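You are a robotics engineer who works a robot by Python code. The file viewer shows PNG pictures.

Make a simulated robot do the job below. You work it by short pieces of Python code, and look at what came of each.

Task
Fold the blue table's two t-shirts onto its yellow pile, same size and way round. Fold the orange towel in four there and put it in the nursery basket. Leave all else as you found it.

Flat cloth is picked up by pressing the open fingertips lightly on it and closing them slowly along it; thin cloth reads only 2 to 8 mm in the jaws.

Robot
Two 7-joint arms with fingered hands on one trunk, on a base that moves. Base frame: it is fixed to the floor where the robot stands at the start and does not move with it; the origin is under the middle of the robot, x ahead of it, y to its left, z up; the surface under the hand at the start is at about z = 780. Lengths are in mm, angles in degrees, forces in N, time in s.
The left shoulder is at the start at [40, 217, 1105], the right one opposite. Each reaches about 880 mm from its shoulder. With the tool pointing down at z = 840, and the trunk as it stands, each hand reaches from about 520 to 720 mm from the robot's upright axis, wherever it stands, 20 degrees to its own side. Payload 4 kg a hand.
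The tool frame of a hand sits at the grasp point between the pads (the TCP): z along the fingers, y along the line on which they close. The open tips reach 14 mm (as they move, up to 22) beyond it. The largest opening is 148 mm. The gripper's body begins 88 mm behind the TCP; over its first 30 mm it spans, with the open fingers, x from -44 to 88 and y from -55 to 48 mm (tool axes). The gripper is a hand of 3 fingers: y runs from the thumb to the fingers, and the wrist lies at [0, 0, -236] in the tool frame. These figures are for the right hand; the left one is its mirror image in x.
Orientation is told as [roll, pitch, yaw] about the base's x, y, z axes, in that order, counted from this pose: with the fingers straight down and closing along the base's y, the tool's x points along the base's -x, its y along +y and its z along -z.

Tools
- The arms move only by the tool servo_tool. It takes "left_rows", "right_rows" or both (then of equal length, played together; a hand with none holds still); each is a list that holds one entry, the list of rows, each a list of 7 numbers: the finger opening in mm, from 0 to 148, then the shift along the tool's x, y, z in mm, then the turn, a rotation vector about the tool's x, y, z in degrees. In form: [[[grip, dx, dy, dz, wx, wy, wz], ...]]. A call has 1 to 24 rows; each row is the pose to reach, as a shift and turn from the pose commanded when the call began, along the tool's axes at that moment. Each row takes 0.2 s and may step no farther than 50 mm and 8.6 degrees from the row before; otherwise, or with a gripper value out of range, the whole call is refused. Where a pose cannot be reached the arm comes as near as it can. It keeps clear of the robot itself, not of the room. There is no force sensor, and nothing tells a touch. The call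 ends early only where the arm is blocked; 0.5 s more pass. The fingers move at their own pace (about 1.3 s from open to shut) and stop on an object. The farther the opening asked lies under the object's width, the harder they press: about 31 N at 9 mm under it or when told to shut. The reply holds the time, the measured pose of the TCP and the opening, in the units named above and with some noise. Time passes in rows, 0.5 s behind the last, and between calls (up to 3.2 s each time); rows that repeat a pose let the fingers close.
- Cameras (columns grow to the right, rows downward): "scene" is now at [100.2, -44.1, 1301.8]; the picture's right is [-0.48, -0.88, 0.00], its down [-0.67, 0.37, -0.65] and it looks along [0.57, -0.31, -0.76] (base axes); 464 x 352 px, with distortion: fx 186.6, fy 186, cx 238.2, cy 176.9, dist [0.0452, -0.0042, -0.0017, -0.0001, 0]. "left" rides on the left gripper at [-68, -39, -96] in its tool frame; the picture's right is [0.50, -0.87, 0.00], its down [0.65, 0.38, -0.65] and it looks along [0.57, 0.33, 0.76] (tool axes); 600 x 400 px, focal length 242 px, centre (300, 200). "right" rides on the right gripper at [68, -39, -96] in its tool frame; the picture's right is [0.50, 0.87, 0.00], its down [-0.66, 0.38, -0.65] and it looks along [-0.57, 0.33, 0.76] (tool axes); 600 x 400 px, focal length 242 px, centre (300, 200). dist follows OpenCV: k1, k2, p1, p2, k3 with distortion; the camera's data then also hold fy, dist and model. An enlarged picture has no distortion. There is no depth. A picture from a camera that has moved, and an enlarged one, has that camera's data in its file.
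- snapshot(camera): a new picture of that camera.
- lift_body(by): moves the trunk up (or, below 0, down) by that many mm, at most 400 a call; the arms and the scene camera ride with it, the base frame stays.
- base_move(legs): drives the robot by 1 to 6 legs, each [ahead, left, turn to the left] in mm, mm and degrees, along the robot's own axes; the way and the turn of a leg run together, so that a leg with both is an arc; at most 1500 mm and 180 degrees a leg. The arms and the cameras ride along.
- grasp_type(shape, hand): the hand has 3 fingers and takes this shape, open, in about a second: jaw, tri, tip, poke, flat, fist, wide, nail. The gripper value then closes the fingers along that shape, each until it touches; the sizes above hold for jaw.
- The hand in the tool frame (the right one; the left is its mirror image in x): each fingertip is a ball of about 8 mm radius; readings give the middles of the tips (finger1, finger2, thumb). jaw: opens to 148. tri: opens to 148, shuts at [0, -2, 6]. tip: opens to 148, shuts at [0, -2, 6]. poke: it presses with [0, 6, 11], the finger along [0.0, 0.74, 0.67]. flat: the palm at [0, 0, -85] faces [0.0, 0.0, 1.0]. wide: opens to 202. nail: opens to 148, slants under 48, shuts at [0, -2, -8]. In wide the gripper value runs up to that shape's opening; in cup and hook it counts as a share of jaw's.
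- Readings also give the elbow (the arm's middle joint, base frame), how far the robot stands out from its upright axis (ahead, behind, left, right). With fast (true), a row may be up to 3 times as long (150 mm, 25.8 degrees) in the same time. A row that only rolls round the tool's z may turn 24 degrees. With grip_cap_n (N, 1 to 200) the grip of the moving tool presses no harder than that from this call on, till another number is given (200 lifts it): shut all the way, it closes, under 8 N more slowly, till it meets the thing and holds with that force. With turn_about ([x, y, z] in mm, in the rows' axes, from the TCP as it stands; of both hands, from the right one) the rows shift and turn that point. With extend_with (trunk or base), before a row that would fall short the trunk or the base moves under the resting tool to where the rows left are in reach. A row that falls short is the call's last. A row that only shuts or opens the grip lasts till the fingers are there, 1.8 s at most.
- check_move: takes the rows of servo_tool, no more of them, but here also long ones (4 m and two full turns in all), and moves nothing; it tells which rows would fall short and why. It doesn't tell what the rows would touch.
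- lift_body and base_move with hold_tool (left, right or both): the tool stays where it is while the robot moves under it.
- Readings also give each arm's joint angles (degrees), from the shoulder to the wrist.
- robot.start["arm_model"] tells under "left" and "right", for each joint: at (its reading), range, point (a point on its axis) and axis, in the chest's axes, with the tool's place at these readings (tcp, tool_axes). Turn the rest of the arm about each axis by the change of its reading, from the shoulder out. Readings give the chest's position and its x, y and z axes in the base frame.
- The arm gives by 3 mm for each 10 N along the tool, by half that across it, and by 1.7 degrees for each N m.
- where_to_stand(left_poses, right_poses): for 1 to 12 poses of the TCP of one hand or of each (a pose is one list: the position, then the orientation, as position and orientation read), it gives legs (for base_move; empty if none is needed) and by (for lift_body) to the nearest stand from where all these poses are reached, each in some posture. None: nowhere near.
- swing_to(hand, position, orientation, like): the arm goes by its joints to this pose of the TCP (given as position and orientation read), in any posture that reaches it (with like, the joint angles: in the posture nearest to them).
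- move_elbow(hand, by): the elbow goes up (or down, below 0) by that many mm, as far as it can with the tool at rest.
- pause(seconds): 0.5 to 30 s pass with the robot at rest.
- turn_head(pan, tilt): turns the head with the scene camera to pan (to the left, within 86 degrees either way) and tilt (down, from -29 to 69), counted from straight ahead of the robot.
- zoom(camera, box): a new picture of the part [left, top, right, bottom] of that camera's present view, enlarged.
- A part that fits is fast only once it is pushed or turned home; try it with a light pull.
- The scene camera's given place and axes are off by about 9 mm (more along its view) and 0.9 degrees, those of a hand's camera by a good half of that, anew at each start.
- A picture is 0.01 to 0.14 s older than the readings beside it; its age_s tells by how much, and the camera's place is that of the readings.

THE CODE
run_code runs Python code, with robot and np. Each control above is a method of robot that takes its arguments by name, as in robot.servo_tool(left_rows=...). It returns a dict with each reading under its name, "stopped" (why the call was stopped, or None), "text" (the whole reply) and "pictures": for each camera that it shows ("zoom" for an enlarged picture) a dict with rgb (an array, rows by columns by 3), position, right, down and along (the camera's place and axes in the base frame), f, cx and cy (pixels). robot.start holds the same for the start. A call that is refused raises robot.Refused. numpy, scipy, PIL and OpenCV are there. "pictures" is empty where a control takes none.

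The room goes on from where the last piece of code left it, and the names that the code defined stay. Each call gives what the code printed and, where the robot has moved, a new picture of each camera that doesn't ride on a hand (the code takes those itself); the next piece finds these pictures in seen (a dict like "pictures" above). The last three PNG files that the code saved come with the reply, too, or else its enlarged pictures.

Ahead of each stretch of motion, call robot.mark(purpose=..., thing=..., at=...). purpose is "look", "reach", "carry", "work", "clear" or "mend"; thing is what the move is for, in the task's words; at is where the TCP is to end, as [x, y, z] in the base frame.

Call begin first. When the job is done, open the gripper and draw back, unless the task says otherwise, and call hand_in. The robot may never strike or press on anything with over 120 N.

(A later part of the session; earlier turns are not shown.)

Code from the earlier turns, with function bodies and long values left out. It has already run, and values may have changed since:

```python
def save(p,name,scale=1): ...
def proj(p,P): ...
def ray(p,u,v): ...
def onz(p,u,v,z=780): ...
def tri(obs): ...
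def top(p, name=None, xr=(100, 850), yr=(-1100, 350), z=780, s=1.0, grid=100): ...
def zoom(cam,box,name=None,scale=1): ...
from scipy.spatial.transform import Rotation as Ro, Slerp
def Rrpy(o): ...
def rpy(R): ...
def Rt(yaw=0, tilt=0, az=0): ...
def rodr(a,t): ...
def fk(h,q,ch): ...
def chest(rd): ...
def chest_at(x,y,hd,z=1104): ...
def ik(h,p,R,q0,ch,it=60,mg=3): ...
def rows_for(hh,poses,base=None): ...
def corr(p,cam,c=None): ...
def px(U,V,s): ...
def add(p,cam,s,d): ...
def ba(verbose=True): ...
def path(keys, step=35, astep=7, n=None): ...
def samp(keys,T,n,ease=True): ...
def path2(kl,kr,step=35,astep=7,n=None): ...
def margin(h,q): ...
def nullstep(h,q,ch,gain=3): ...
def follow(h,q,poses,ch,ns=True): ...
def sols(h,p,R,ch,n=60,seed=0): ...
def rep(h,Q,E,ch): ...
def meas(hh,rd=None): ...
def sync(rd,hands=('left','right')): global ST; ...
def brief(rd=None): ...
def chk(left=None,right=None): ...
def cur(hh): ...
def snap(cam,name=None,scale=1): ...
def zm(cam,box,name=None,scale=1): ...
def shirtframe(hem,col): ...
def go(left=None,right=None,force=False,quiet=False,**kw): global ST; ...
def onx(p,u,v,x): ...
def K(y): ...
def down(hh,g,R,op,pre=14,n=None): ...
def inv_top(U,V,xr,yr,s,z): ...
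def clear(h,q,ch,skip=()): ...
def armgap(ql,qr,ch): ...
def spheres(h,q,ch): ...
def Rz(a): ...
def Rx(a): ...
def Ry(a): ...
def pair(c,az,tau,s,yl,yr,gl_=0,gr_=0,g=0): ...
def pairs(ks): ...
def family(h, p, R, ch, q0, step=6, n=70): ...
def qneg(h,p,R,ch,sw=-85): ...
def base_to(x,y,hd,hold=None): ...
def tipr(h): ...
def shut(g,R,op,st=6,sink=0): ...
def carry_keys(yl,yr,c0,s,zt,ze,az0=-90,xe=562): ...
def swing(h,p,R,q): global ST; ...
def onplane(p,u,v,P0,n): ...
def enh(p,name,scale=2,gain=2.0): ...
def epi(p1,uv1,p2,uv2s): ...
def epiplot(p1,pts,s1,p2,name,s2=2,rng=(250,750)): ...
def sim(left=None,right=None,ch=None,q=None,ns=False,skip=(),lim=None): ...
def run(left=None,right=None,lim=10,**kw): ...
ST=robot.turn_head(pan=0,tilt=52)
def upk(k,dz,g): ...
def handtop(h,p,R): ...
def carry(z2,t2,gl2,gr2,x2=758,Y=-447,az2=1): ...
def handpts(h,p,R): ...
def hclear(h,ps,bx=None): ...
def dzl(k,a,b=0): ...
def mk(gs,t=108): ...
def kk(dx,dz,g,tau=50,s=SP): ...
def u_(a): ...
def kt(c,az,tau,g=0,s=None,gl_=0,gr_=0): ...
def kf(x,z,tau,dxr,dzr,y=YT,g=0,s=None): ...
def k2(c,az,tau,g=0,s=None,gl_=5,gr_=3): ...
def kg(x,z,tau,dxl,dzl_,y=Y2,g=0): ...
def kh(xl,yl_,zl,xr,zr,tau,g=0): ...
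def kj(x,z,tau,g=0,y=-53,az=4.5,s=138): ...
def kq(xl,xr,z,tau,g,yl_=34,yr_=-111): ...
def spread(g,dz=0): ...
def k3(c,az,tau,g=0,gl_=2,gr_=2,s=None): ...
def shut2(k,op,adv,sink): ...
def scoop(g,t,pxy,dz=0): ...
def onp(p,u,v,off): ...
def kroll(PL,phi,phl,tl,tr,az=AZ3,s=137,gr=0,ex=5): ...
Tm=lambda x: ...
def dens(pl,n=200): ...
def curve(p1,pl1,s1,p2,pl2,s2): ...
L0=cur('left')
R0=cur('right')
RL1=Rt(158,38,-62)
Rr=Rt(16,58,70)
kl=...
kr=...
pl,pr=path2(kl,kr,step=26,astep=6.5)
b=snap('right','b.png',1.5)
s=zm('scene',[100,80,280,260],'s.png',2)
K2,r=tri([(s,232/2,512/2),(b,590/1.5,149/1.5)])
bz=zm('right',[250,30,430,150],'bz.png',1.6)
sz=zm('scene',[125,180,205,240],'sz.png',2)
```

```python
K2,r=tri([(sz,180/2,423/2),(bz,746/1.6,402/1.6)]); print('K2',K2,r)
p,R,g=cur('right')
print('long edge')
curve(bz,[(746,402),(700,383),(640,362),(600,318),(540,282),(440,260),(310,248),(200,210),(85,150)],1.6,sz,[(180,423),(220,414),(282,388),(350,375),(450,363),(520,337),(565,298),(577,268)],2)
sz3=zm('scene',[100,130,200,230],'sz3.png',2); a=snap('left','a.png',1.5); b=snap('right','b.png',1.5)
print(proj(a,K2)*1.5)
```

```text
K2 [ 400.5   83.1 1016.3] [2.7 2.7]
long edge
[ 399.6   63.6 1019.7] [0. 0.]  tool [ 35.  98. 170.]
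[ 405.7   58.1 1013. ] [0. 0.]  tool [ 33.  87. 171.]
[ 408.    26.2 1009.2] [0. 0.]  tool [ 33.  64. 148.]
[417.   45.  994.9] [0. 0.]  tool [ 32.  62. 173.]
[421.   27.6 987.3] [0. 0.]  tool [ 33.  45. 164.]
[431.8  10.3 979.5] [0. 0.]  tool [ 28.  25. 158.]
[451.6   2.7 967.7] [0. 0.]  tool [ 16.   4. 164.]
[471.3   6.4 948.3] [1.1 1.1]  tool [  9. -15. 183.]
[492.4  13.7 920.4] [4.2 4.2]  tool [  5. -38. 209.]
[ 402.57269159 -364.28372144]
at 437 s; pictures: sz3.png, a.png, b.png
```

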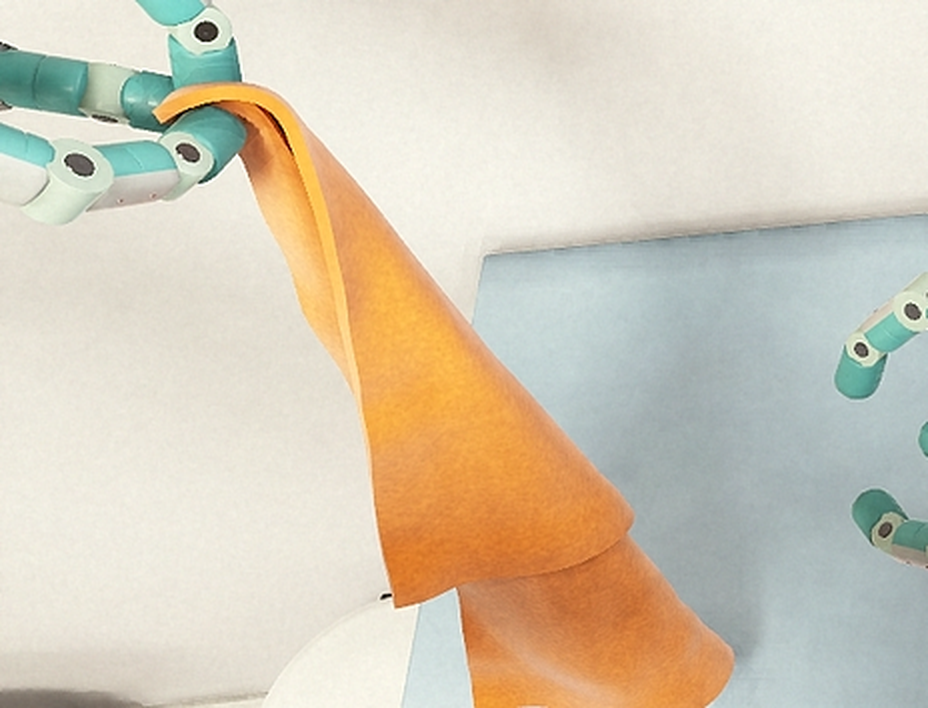

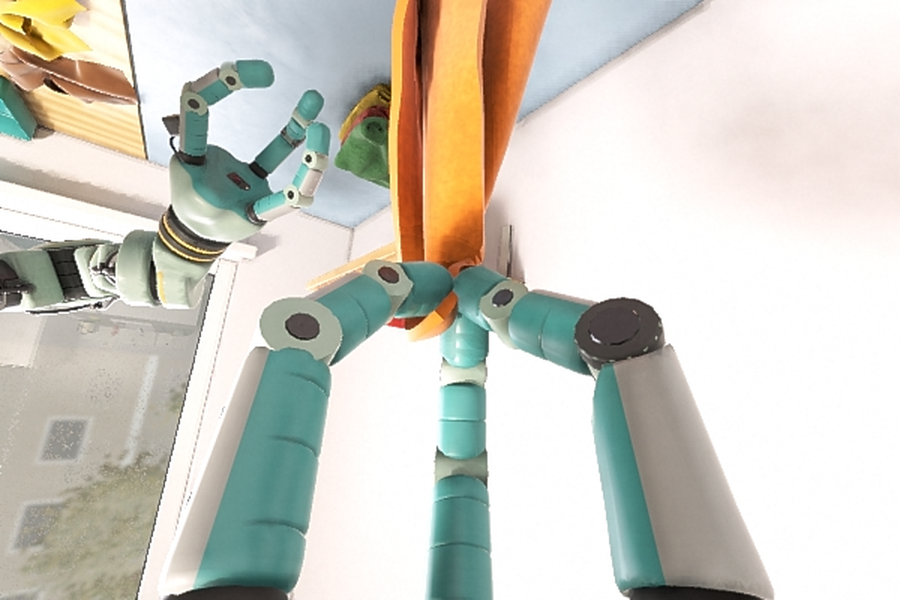

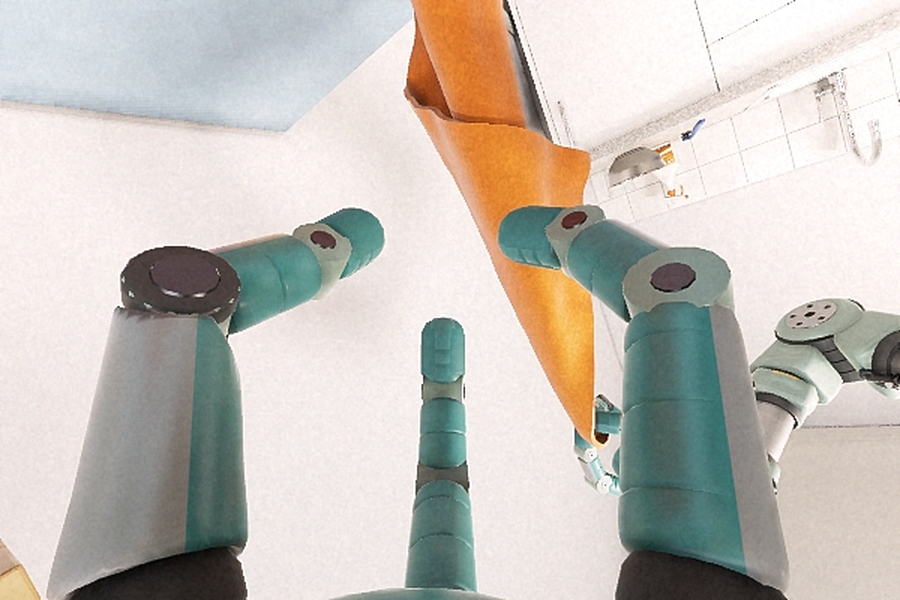

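```python
L0=cur('left'); R0=cur('right')
def planK2(PL,psi,tl=38):
    PL=np.array(PL,float)
    K=PL+Rz(psi)@np.array([-61,14,-221.]); azk=-66+psi
    Rr=Rt(azk-60,58,azk); pre=K-Rr[:,2]*80
    kl=[L0,(L0[0]+(PL-L0[0])*[.3,.3,.85],Rt(158+psi*.3,38+(tl-38)*.3,-62+psi*.3),0),(PL,Rt(158+psi,tl,-62+psi),0)]
    kr=[R0,(R0[0]+(pre-R0[0])*.4+[0,-15,0],Rt(16+(azk-76)*.4,58,70+(azk-70)*.4),44),(pre,Rr,44)]
    return path2(kl,kr,step=26,astep=6.5)+(K,)
for PL,psi,tl in (((540,50,1272),95,38),((540,70,1272),105,30),((520,60,1272),110,25),((560,20,1272),85,38)):
    pl,pr,K=planK2(PL,psi,tl); print(PL,psi,len(pl),K.round(),pr[-1][0].round()); print(sim(pl,pr)); print(chk(pl,pr))
```

```text
(540, 50, 1272) 95 17 [ 531.  -12. 1051.] [ 472.  -45. 1093.]
  left err 0 minmargin [51. 62. 44.  9. 39. 35. 58.] elbow z 1334..1474 y 246..412 maxdq 10 clear (244, 'wall', 5) row 16 / 17
  right err 0 minmargin [110.  27.  69.  18.  95.  61. 124.] elbow z 1079..1168 y -569..-382 maxdq 8 clear (128, 'shelf', 5) row 1 / 17
  gap (86, 7, 4) row 16
{'left': array([ 119.,   39., -103.,  120.,  125., -129.,  114.]), 'right': array([  44.,    4.,  -68.,  121.,   39., -103.,   48.])}
every row is in reach
(540, 70, 1272) 105 18 [ 542.    7. 1051.] [ 490.  -35. 1093.]
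  left err 0 minmargin [49. 64. 42. 11. 31. 37. 58.] elbow z 1334..1479 y 255..412 maxdq 10 clear (236, 'wall', 5) row 17 / 18
  right err 0 minmargin [113.  31.  69.  22.  93.  77. 136.] elbow z 1106..1170 y -569..-411 maxdq 6 clear (123, 'shelf', 5) row 3 / 18
  gap (105, 7, 4) row 17
{'left': array([ 121.,   41., -105.,  112.,  133., -127.,  114.]), 'right': array([ 50.,   8., -69., 117.,  43., -87.,  36.])}
every row is in reach
(520, 60, 1272) 110 19 [ 528.   -2. 1051.] [ 479.  -49. 1093.]
  left err 0 minmargin [46. 62. 40. 10. 26. 39. 55.] elbow z 1334..1492 y 250..411 maxdq 11 clear (252, 'wall', 5) row 18 / 19
  right err 0 minmargin [112.  35.  68.  22.  93.  83. 141.] elbow z 1115..1171 y -570..-442 maxdq 5 clear (122, 'shelf', 5) row 5 / 19
  gap (117, 7, 4) row 18
{'left': array([ 124.,   39., -107.,  111.,  138., -125.,  117.]), 'right': array([ 51.,  12., -70., 119.,  47., -81.,  31.])}
every row is in reach
(560, 20, 1272) 85 15 [ 541.  -40. 1051.] [ 477.  -62. 1093.]
  left err 0 minmargin [55. 61. 49. 11. 40. 39. 71.] elbow z 1334..1457 y 239..411 maxdq 10 clear (227, 'wall', 5) row 14 / 15
  right err 0 minmargin [106.  23.  69.  16.  96.  49. 117.] elbow z 1064..1167 y -569..-356 maxdq 11 clear (128, 'shelf', 5) row 1 / 15
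  gap (86, 7, 4) row 14
{'left': array([ 115.,   38.,  -98.,  118.,  119., -125.,  101.]), 'right': array([  40.,   -0.,  -67.,  121.,   35., -115.,   55.])}
every row is in reach
at 437 s; pictures: scene
```

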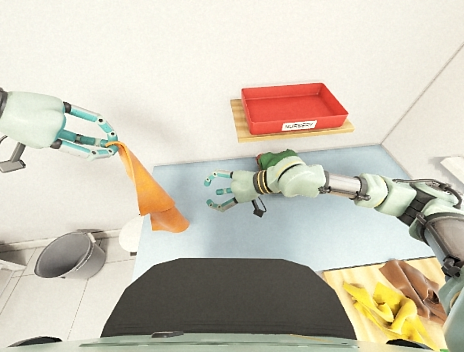

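```python
pl,pr,K=planK2((540,70,1272),102,33)
robot.mark(purpose='mend',thing='orange towel',at=pr[-1][0].round().tolist())
run(pl,pr,lim=30)
```

```text
left err 0 minmargin [50. 64. 42. 10. 34. 36. 58.] elbow z 1334..1476 y 256..412 maxdq 10 clear (239, 'wall', 5) row 17 / 18
  right err 0 minmargin [113.  29.  69.  21.  94.  72. 132.] elbow z 1098..1170 y -569..-398 maxdq 7 clear (126, 'shelf', 5) row 2 / 18
  gap (98, 7, 4) row 17
left [ 538.3   69.2 1274.1] d [-1.7 -0.8  2.1] ang 0.3 grip 10.7 q [122, 41, -106, 116, 130, -127, 114] elb [359.0, 255.0, 1485.0] tips [[-4.6, 4.1, 2.3], [6.9, -1.7, 1.8], [0.2, -8.2, 2.7]]
right [ 483.2  -33.6 1093.9] d [-0.9 -1.1  0.5] ang 0.1 grip 45.1 q [48, 5, -69, 119, 42, -93, 41] elb [275.0, -399.0, 1096.0] tips [[26.5, 14.8, 6.4], [-26.6, 15.2, 6.1], [-0.6, -29.8, 6.3]]
t 441.8 base [-2.3, -128.4, -9.6] chest z 1333.5 stopped None
tips 11.8 52.4
at 442 s; pictures: scene
```

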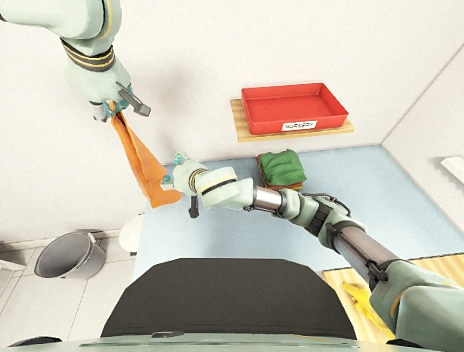

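```python
b=snap('right','b.png',1.7); s=zm('scene',[110,110,230,230],'s.png',2); a=snap('left','a.png',1.3)
print(proj(b,K)*1.7,proj(s,K)*2)
```

```text
[504.24329297 208.50941698] [444.93972791 346.90429348]
at 445 s; pictures: b.png, s.png, a.png
```

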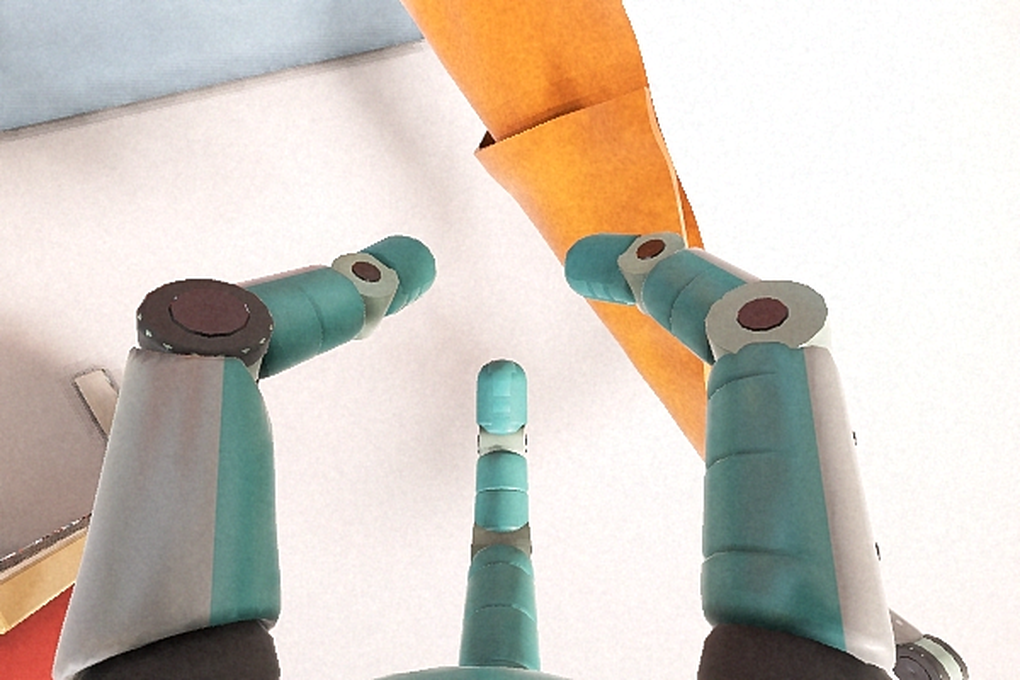

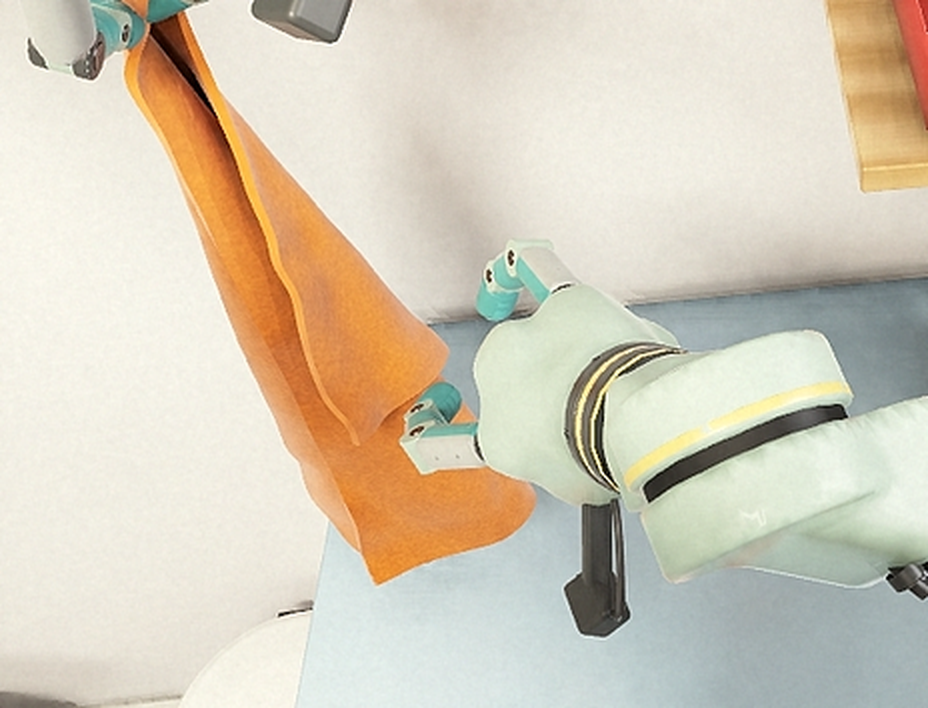

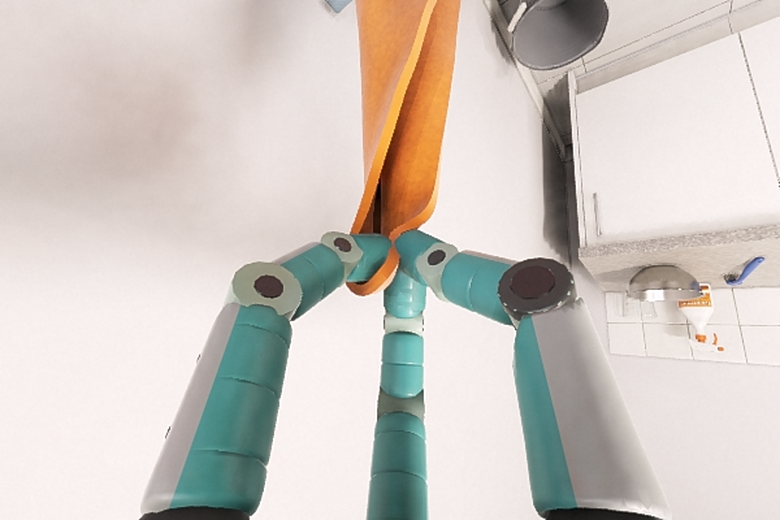

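```python
az_=zm('left',[230,140,380,240],'az.png',1.6)
bz=zm('right',[260,10,470,150],'bz.png',1.6)
sz=zm('scene',[130,150,190,210],'sz.png',2)
rd=robot.snapshot(camera='scene'); print(rd.get('left_fingertips'), rd.get('time'))
```

```text
None None
at 445 s; pictures: az.png, bz.png, sz.png
```

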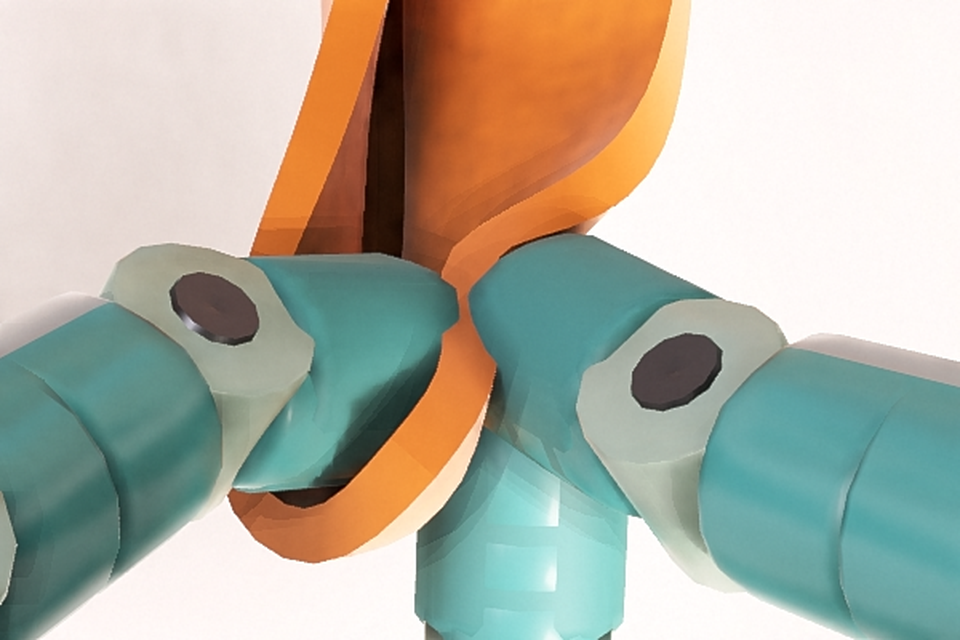

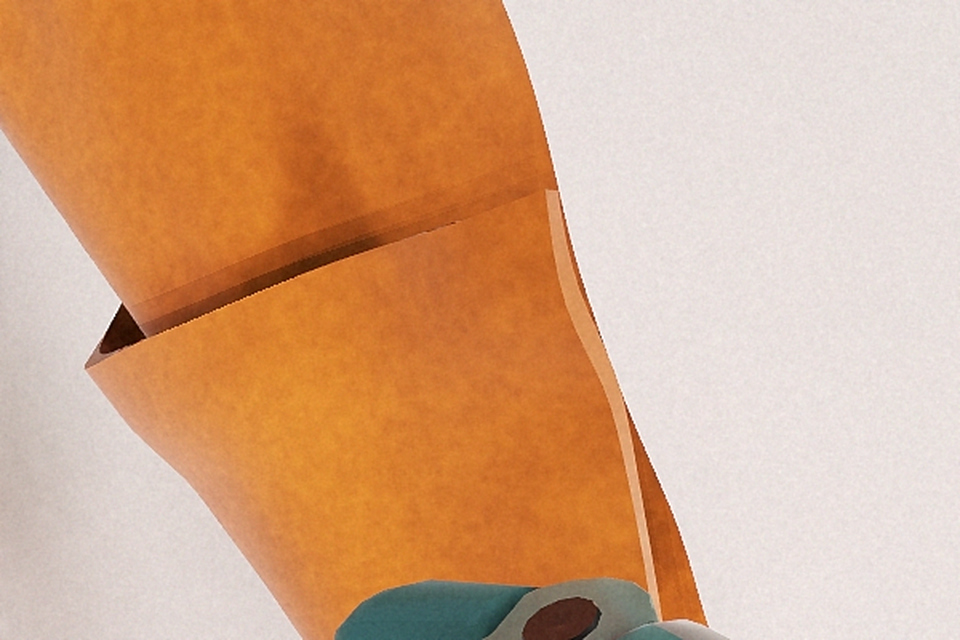

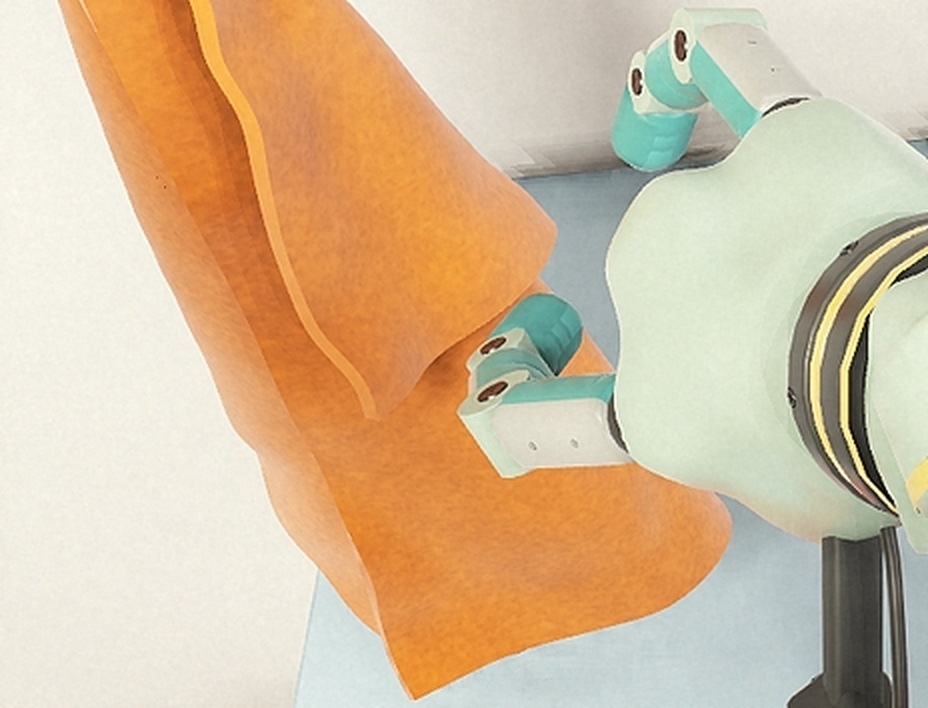

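```python
K2,r=tri([(sz,372/2,416/2),(bz,552/1.6,189/1.6)]); print('K2',K2,r)
p,R,g=cur('right')
print('long edge')
curve(sz,[(376,416),(405,397),(435,362),(470,335),(510,305),(540,275),(556,235)],2,bz,[(552,189),(460,220),(330,263),(200,315),(85,368)],1.6)
print('side edge')
curve(sz,[(372,416),(355,380),(310,330),(275,240),(250,130),(205,30)],2,bz,[(552,189),(560,250),(580,320),(615,400),(640,520),(655,620)],1.6)
print('K4', [onz(sz,414/2,698/2,z).round() for z in (870,900,930)])
```

```text
K2 [ 484.8   51.9 1043. ] [0.2 0.2]
long edge
[ 485.1   50.9 1042.8] [0. 0.]  tool [66. 19. 69.]
[ 492.6   45.3 1039.8] [0.1 0.1]  tool [59. 14. 73.]
[ 509.    41.2 1033. ] [0.1 0.1]  tool [48.  7. 86.]
[ 520.9   34.3 1028.5] [0.1 0.1]  tool [37.  0. 93.]
[ 533.7   25.7 1024.3] [0.1 0.1]  tool [ 25.  -8. 100.]
[ 547.7   19.4 1019.8] [0. 0.]  tool [ 13. -14. 108.]
[ 569.    18.2 1012.7] [0. 0.]  tool [  0. -19. 126.]
side edge
[ 484.4   51.4 1043.9] [0. 0.]  tool [66. 20. 68.]
[ 489.3   53.  1053.6] [0. 0.]  tool [60. 29. 67.]
[ 497.8   61.1 1065.7] [0. 0.]  tool [53. 44. 71.]
[ 504.4   60.1 1094.1] [0. 0.]  tool [35. 64. 60.]
[ 527.9   70.6 1103.9] [6.8 6.8]  tool [20. 81. 76.]
[ 556.3   88.7 1107.8] [13.1 13.1]  tool [  8.  98. 102.]
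K4 [array([502.,  99., 870.]), array([484.,  88., 900.]), array([466.,  76., 930.])]
at 445 s; pictures: none, as the robot has not moved
```

```python
print('inner edge')
curve(bz,[(505,10),(540,110),(555,185),(630,410),(675,510),(705,620)],1.6,sz,[(414,698),(385,625),(370,570),(325,480),(270,370),(200,235),(130,100),(85,0)],2)
lg=np.array([.87,-.36,-.34]); sd=np.array([.45,.3,.84]); nn=np.cross(lg,sd); nn/=np.linalg.norm(nn)
T=K2+17*lg+15*sd
def Rapp(azk,tl):
    z=Rt(0,tl,azk)[:,2]; f1=-nn-(-nn@z)*z; f1/=np.linalg.norm(f1); w=np.cross(z,f1)
    x=f1*np.cos(np.radians(30))-w*np.sin(np.radians(30)); return np.stack([x,np.cross(z,x),z],1),f1
for azk,tl in ((15,55),(8,55),(2,52),(8,62),(-4,48)):
    Rg,f1=Rapp(azk,tl); G=T+3*f1-6*Rg[:,2]; pre=G-52*Rg[:,2]
    R0=cur('right'); mid=(R0[0]+pre)/2+[-10,-5,0]
    ps=path([R0,(mid,Slerp([0,1],Ro.from_matrix([R0[1],Rg]))(0.55).as_matrix(),40),(pre,Rg,36),(G,Rg,36)],step=24)
    print(azk,tl,'off',round(np.degrees(np.arcsin(-nn@Rg[:,2]))),G.round(),pre.round(),f1.round(2)); print(sim(right=ps)['right']); print(chk(right=ps))
```

```text
inner edge
[ 515.7   89.3 1001.2] [0.1 0.1]  tool [ 83.  17. 131.]
[ 515.6   87.8 1018. ] [0.1 0.1]  tool [ 75.  28. 122.]
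[ 520.3   89.4 1028.3] [0.1 0.1]  tool [ 68.  37. 120.]
[ 522.8   87.8 1067.4] [0. 0.]  tool [ 49.  65. 100.]
[ 519.2   84.6 1086.4] [0. 0.]  tool [41. 77. 86.]
[ 523.2   85.2 1106. ] [0.1 0.1]  tool [30. 92. 79.]
15 55 off 36 [ 501.   52. 1053.] [ 459.   41. 1083.] [-0.33  0.94 -0.11]
  right err 0 minmargin [106.   6.  70.  26. 124.  43. 114.] elbow z 1077..1099 y -375..-250 maxdq 11 clear (179, 'shelf', 5) row 0 / 7
  gap (100, 7, 4) row 0
[  46.  -16.  -77.   94.   29. -107.   57.]
every row is in reach
8 55 off 30 [ 501.   52. 1053.] [ 459.   47. 1083.] [-0.24  0.96 -0.15]
  right err 0 minmargin [105.   3.  66.  26. 124.  37. 104.] elbow z 1076..1117 y -373..-232 maxdq 13 clear (179, 'shelf', 5) row 0 / 7
  gap (100, 7, 4) row 0
[  49.  -19.  -81.   90.   33. -115.   66.]
every row is in reach
2 52 off 26 [ 501.   53. 1053.] [ 460.   52. 1085.] [-0.17  0.97 -0.17]
  right err 52 minmargin [106.   4.  62.  26. 102.  20.  76.] elbow z 1077..1152 y -376..-239 maxdq 35 clear (176, 'shelf', 5) row 0 / 8
  gap (96, 7, 4) row 1
[  55.  -19.  -84.   87.   48. -127.   82.]
every row is in reach
8 62 off 29 [ 500.   52. 1052.] [ 455.   46. 1076.] [-0.25  0.94 -0.22]
  right err 0 minmargin [104.   5.  66.  25. 126.  44. 113.] elbow z 1068..1092 y -375..-237 maxdq 11 clear (180, 'shelf', 5) row 0 / 7
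  gap (102, 7, 4) row 0
[  44.  -18.  -81.   91.   18. -109.   59.]
every row is in reach
-4 48 off 23 [ 502.   54. 1053.] [ 463.   56. 1088.] [-0.09  0.98 -0.18]
  right err 102 minmargin [97.  5. 51. 26. 78. 21. 56.] elbow z 1081..1232 y -375..-248 maxdq 37 clear (168, 'basket', 8) row 4 / 8
  gap (70, 7, 2) row 5
[  70.  -18.  -96.   85.   74. -132.  104.]
right hand would fall short: row 5, 6, 7, 8 (row 5: joint 2 at its end (1 is at the shoulder); short by 8.0 mm and 2.0 degrees; no clear posture reaches the last pose from here; it does with the base 0.0 mm ahead and 100.0 to the left; it does with the tool turned by [8.0, 10.0, 8.0] degrees about the base axes; with extend_with the robot looks for a place from which the rows are in reach)
at 445 s; pictures: scene
```

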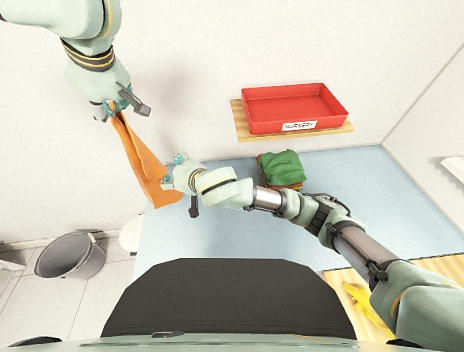

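```python
Rg,f1=Rapp(12,57); T=K2+19*lg+15*sd; G=T+2*f1-6*Rg[:,2]; pre=G-52*Rg[:,2]
R0=cur('right'); mid=(R0[0]+pre)/2+[-10,-3,0]
ps=path([R0,(mid,Slerp([0,1],Ro.from_matrix([R0[1],Rg]))(0.55).as_matrix(),40),(pre,Rg,37),(G-26*Rg[:,2],Rg,37),(G,Rg,37)],step=19)
print([x[0].round().tolist() for x in ps])
robot.mark(purpose='mend',thing='orange towel',at=G.round().tolist())
run(right=ps,lim=30)
bz=zm('right',[190,90,410,237],'bz.png',1.6); sz=zm('scene',[125,150,195,210],'sz.png',2)
```

```text
[[476.0, -25.0, 1092.0], [465.0, -9.0, 1089.0], [461.0, 9.0, 1086.0], [460.0, 31.0, 1083.0], [461.0, 42.0, 1079.0], [478.0, 45.0, 1068.0], [494.0, 49.0, 1058.0], [503.0, 50.0, 1052.0]]
  right err 0 minmargin [105.   6.  69.  26. 124.  43. 114.] elbow z 1074..1097 y -378..-245 maxdq 10 clear (177, 'shelf', 5) row 0 / 8
  gap (100, 7, 4) row 0
left [ 537.3   69.4 1274.4] d [-2.7 -0.6  2.4] ang 0.3 grip 10.7 q [123, 41, -106, 116, 130, -127, 114] elb [359.0, 254.0, 1487.0] tips [[-4.6, 4.1, 2.3], [6.9, -1.7, 1.8], [0.2, -8.2, 2.7]]
right [ 501.9   49.8 1054.1] d [-0.7 -0.6  2. ] ang 0.4 grip 38.0 q [53, -16, -85, 94, 34, -111, 68] elb [294.0, -267.0, 1129.0] tips [[22.9, 12.9, 6.1], [-23.0, 13.4, 5.8], [-0.1, -27.0, 5.8]]
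t 447.4 base [-2.3, -128.4, -9.6] chest z 1334.4 stopped None
tips 11.8 46.1
at 449 s; pictures: scene, bz.png, sz.png
```

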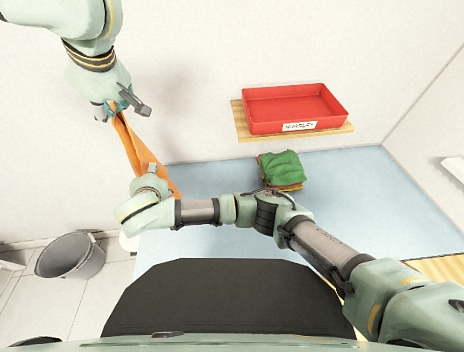

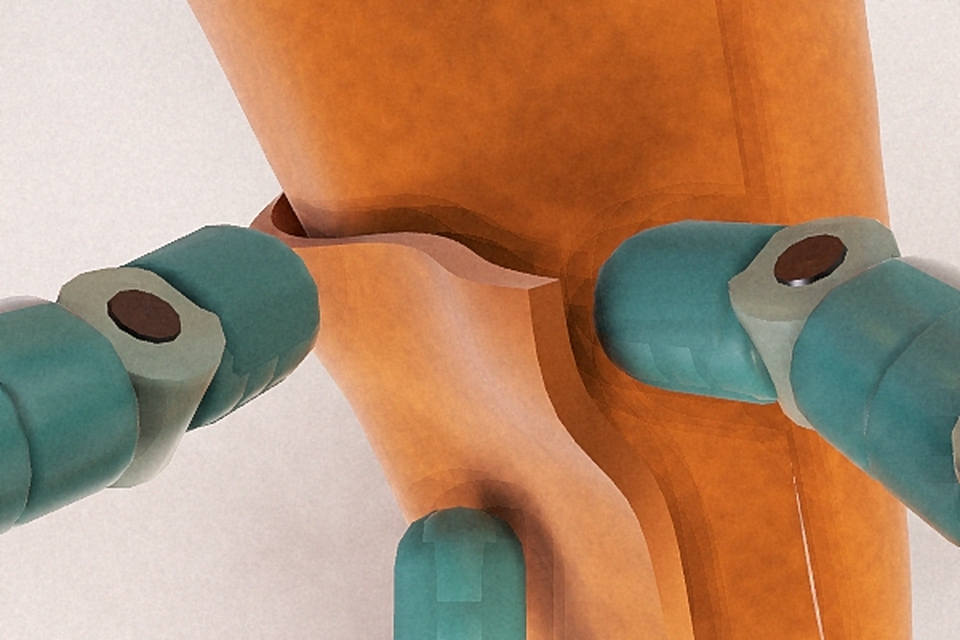

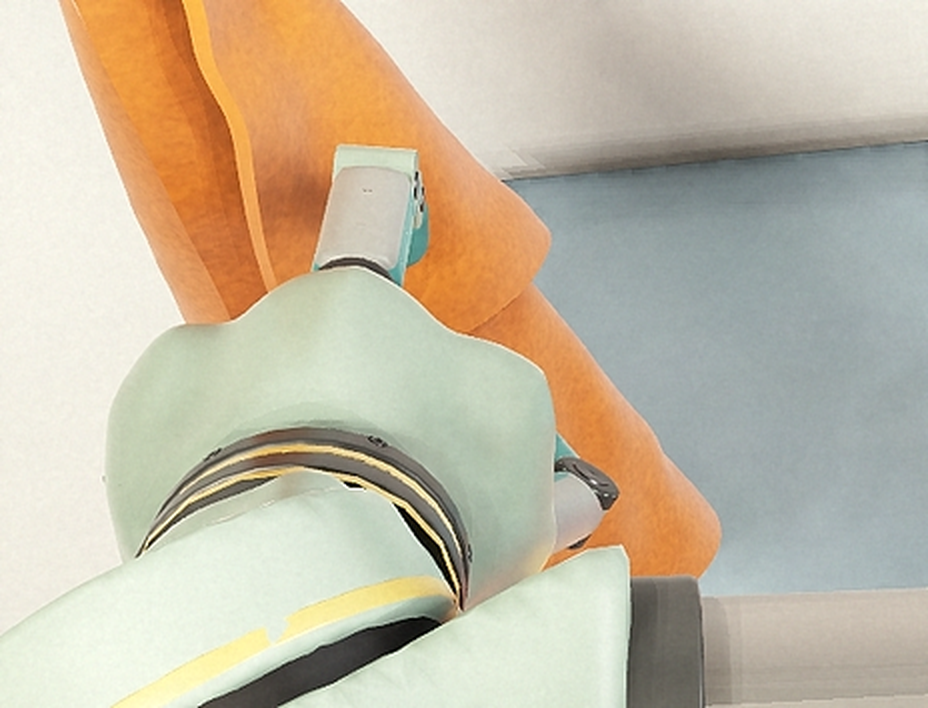

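```python
print(proj(bz,K2)*1.6, proj(bz,T)*1.6)
p,R,g=cur('right')
ps=[]
for gg,k in ((31,1.5),(25,3),(19,4.5),(13,6),(7,7),(1,7),(0,7),(0,7)):
    ps.append((p-f1*k+R[:,2]*min(2,k*.5),R,gg))
robot.mark(purpose='mend',thing='orange towel',at=ps[-1][0].round().tolist())
run(right=ps,lim=30)
bz=zm('right',[190,90,410,237],'bz.png',1.6); b=snap('right','b.png',1.4)
```

```text
[455.3365106  332.52021676] [453.67353337 394.01573036]
  right err 0 minmargin [117.   8.  61.  50. 130.  55. 104.] elbow z 1130..1131 y -272..-267 maxdq 0 clear (206, 'basket', 8) row 3 / 8
  gap (111, 7, 0) row 3
left [ 537.8   68.8 1274.3] d [-2.2 -1.2  2.3] ang 0.3 grip 10.7 q [122, 41, -106, 116, 130, -127, 114] elb [360.0, 254.0, 1487.0] tips [[-4.6, 4.1, 2.3], [6.9, -1.7, 1.8], [0.2, -8.2, 2.7]]
right [ 505.3   43.6 1053.8] d [-1.  -0.5  1.7] ang 0.4 grip 9.4 q [53, -15, -85, 94, 34, -110, 68] elb [295.0, -273.0, 1129.0] tips [[8.9, 4.3, 3.2], [-5.4, 2.2, 2.8], [-0.5, -8.4, 3.6]]
t 450.8 base [-2.3, -128.4, -9.6] chest z 1334.4 stopped None
tips 11.8 14.0
at 452 s; pictures: scene, bz.png, b.png
```

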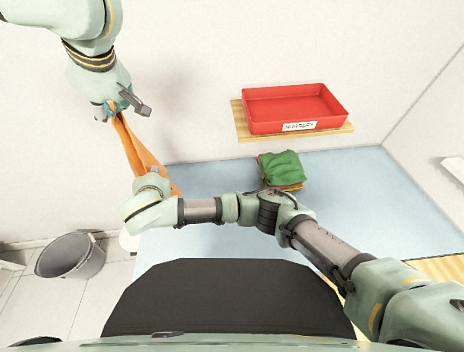

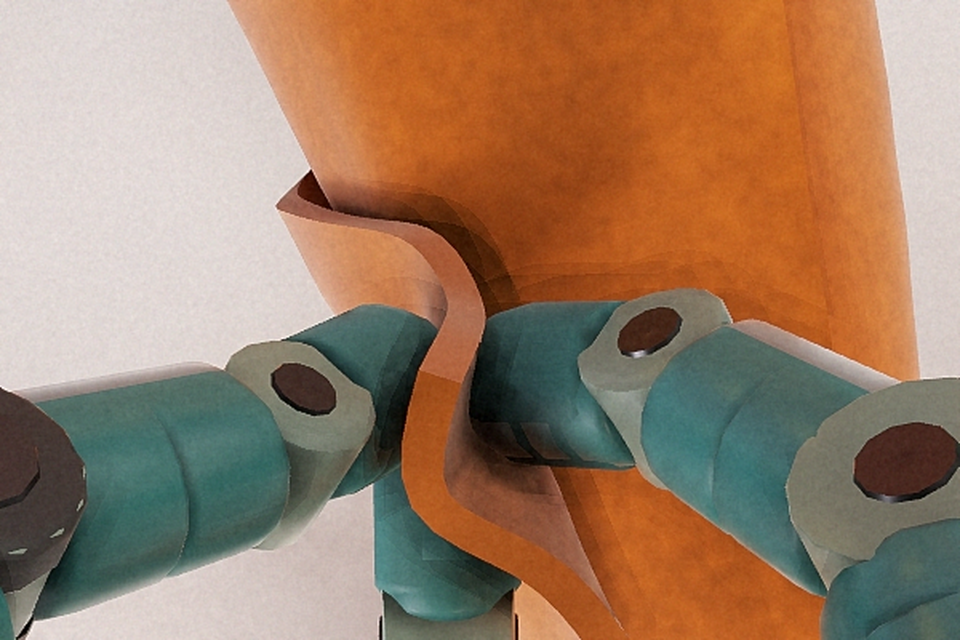

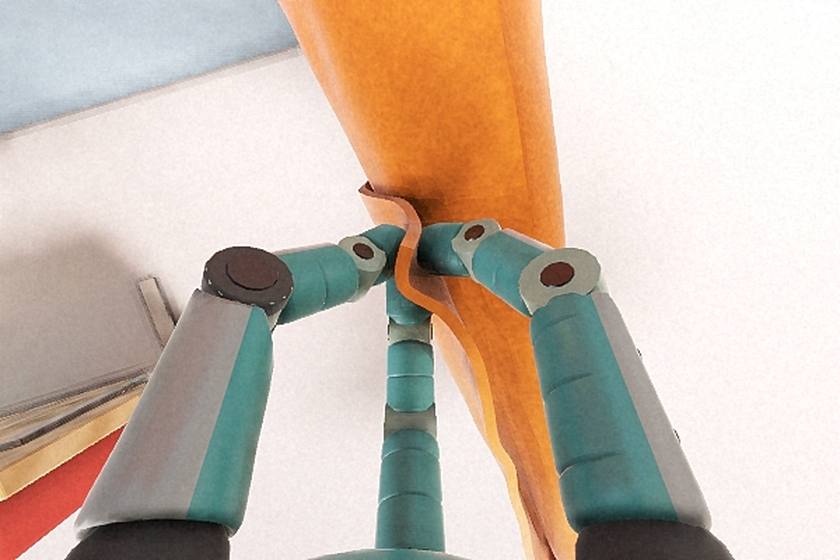

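```python
L0=cur('left'); R0=cur('right')
def sl(A,B,t): return Slerp([0,1],Ro.from_matrix([A,B]))(t).as_matrix()
def kh(x,z,tau,g=0,s=248,y=-35,gl=12,az=0): return pair((x,y,z),az,tau,s,152,28,gl,gl,g)
def spread(x,y,z,tau,gl):
    KL,KR=kh(x,z,tau,y=y,gl=gl)
    kl=[L0,(np.array([508,80,1275.]),sl(L0[1],KL[1],.27),0),(np.array([x+55,y+123,1265.]),sl(L0[1],KL[1],.62),0),(np.array([x+15,y+124,z+23]),sl(L0[1],KL[1],.9),0),KL]
    kr=[R0,(np.array([465,-30,1085.]),sl(R0[1],KR[1],.3),0),(np.array([x+18,y-80,1150.]),sl(R0[1],KR[1],.65),0),(np.array([x+3,y-117,z-12]),sl(R0[1],KR[1],.9),0),KR]
    return path2(kl,kr,step=24,astep=6.5)
for args in ((400,-35,1212,15,12),(410,-35,1212,15,20),(420,-45,1212,10,20)):
    pl,pr=spread(*args); print(args,len(pl),max(round(float(np.linalg.norm(x[0]-y[0]))) for x,y in zip(pl,pr))); qq=sim(pl,pr); print(qq); print(chk(pl,pr))
```

```text
(400, -35, 1212, 15, 12) 19 248
  left err 0 minmargin [49. 65. 42.  4. 29. 36. 61.] elbow z 1348..1477 y 263..395 maxdq 7 clear (243, 'wall', 5) row 0 / 19
  right err 0 minmargin [ 82.  10.  62.  15.  37.  41. 106.] elbow z 1131..1335 y -470..-283 maxdq 6 clear (169, 'shelf', 5) row 8 / 19
  gap (77, 7, 0) row 3
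{'left': array([  91.,   71.,  -65.,  140.,  134., -112.,   -4.]), 'right': array([  88.,   15.,  -67.,  121.,  127., -123.,   17.])}
every row is in reach
(410, -35, 1212, 15, 20) 19 248
  left err 0 minmargin [49. 65. 43.  7. 34. 37. 61.] elbow z 1340..1476 y 263..412 maxdq 8 clear (243, 'wall', 5) row 0 / 19
  right err 0 minmargin [ 84.  11.  62.  15.  45.  50. 106.] elbow z 1130..1325 y -500..-284 maxdq 6 clear (159, 'shelf', 5) row 10 / 19
  gap (81, 7, 0) row 2
{'left': array([ 87.,  77., -64., 137., 130., -99., -19.]), 'right': array([  86.,   20.,  -67.,  122.,  119., -110.,    5.])}
every row is in reach
(420, -45, 1212, 10, 20) 19 248
  left err 0 minmargin [49. 65. 43. 12. 29. 37. 62.] elbow z 1336..1476 y 264..397 maxdq 8 clear (244, 'wall', 5) row 0 / 19
  right err 0 minmargin [ 83.  11.  62.  18.  40.  51. 106.] elbow z 1130..1328 y -507..-284 maxdq 6 clear (145, 'shelf', 5) row 10 / 19
  gap (81, 7, 0) row 2
{'left': array([  86.,   72.,  -63.,  132.,  135., -104.,  -16.]), 'right': array([  87.,   21.,  -67.,  116.,  124., -109.,   -0.])}
every row is in reach
at 452 s; pictures: scene
```

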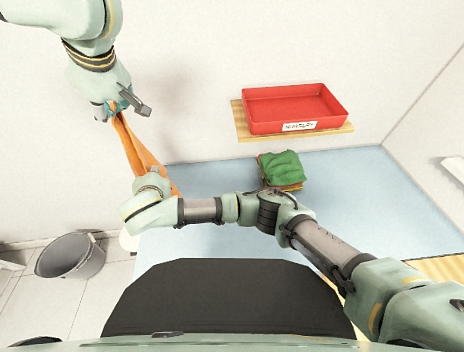

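```python
ch=chest(ST)
def Q(d): return {h:np.array(d[h],float) for h in d}
pl,pr=spread(410,-35,1212,15,18); q0=Q(sim(pl,pr))
for az in (0,20):
    print('=== az',az)
    O=np.array([405,-35-az*1.8,0.]); U=lambda s,z: O+u_(az)*s+[0,0,z]
    def kf(s,z,tau,gl=12,g=0): return pair(U(s,z),az,tau,248,152,28,gl,gl,g)
    ks=[kf(5,1212,15,18),kf(15,1170,15,18),kf(110,1075,18,15),kf(200,985,22),kf(170,955,28),kf(100,885,35),kf(32,822,42),kf(-10,860,42,g=30)]
    pl,pr=path2(*pairs(ks)); q1=Q(sim(pl,pr,q=q0)); print(q1)
    def km(c,a,tau,g=0,gl=5,s=145): return pair(c,a,tau,s,180,0,gl,gl,g)
    c=U(105,797); a0=az-90
    ks2=[ks[-1],km(U(80,880),a0*.5,10,50,s=200),km(c+[0,0,40],a0,0,50),km(c,a0,0,50)]
    pl,pr=path2(*pairs(ks2)); q2=Q(sim(pl,pr,q=q1,skip=('table',))); print(q2)
    ks3=[ks2[-1],km(c+[0,0,100],a0,0),km(c+[-10,-10,170],a0*.6,0),km((470,-80,970),0,10),km((500,-80,900),0,15),km((580,-80,820),0,20)]
    pl,pr=path2(*pairs(ks3)); q3=Q(sim(pl,pr,q=q2,skip=('table',))); print(q3)
```

```text
left err 0 minmargin [49. 65. 42.  7. 33. 37. 61.] elbow z 1341..1476 y 263..407 maxdq 8 clear (243, 'wall', 5) row 0 / 19
  right err 0 minmargin [ 83.  11.  62.  16.  43.  49. 106.] elbow z 1130..1327 y -492..-283 maxdq 6 clear (160, 'shelf', 5) row 9 / 19
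  gap (80, 7, 0) row 2
=== az 0
  left err 0 minmargin [ 74.  71.  78.   6.  38.  65. 127.] elbow z 1122..1334 y 336..409 maxdq 13 clear (48, 'table', 7) row 16 / 19
  right err 0 minmargin [ 86.  28.  72.  23.  46.  51. 129.] elbow z 1011..1310 y -492..-401 maxdq 10 clear (2, 'shelf', 4) row 8 / 19
  gap (167, 5, 5) row 9
{'left': array([  8.,  62., -65., 127.,   3., -65.,  -8.]), 'right': array([ 22.,  20., -73., 114.,  18., -85., -27.])}
  left err 0 minmargin [76. 39. 67. 17. 65. 72. 55.] elbow z 1144..1180 y 105..383 maxdq 9 clear (143, 'wall', 7) row 20 / 22
  right err 0 minmargin [ 76.   3.  75.  30. 113.  25.  88.] elbow z 983..1062 y -452..-222 maxdq 11 clear (78, 'wood', 8) row 2 / 22
  gap (20, 9, 0) row 21
{'left': array([  57.,   16.,  -79.,   44.,   95.,  -86., -117.]), 'right': array([  33.,  -20.,  -56.,   56.,   46., -104.,   80.])}
  left err 0 minmargin [99. 41. 57. 25. 52. 61. 60.] elbow z 1150..1240 y 119..283 maxdq 10 clear (143, 'wall', 7) row 0 / 24
  right err 0 minmargin [98.  3. 93. 47. 67.  3. 77.] elbow z 1043..1080 y -334..-232 maxdq 17 clear (60, 'shelf', 0) row 23 / 24
  gap (23, 9, 0) row 0
{'left': array([ 54.,  36., -87.,  84.,  62., -67.,  -2.]), 'right': array([ 41.,  -7., -50.,  54.,  42., -81., -32.])}
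=== az 20
  left err 49 minmargin [ 75.  69.  65.   4.  29.  53. 147.] elbow z 1068..1358 y 312..380 maxdq 13 clear (48, 'table', 7) row 16 / 19
  right err 0 minmargin [84. 18. 88. 36. 39. 46. 89.] elbow z 1013..1278 y -500..-342 maxdq 14 clear (-18, 'shelf', 7) row 7 / 19
  gap (167, 5, 5) row 9
{'left': array([  14.,   46.,  -80.,  132.,   14., -111.,   25.]), 'right': array([ 18.,  23., -53., 107.,  39., -66., -76.])}
  left err 0 minmargin [82. 45. 66. 12. 65. 55. 77.] elbow z 1075..1183 y 146..327 maxdq 7 clear (165, 'wall', 0) row 20 / 22
  right err 0 minmargin [ 75.   4.  95.  32. 119.  28. 100.] elbow z 980..1042 y -474..-227 maxdq 11 clear (73, 'wood', 8) row 3 / 22
  gap (51, 5, 5) row 19
{'left': array([ 56.,  22., -80.,  53.,  95., -84., -95.]), 'right': array([  27.,  -18.,  -46.,   63.,   41., -109.,   54.])}
  left err 0 minmargin [99. 47. 57. 25. 53. 64. 80.] elbow z 1150..1241 y 158..283 maxdq 10 clear (165, 'wall', 0) row 0 / 21
  right err 18 minmargin [ 92.   3. 100.  47.  88.   3. 101.] elbow z 1039..1076 y -324..-229 maxdq 20 clear (60, 'shelf', 0) row 20 / 21
  gap (43, 5, 5) row 9
{'left': array([ 54.,  36., -87.,  84.,  62., -67.,  -2.]), 'right': array([ 40.,  -8., -47.,  54.,  40., -82., -34.])}
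at 452 s; pictures: none, as the robot has not moved
```

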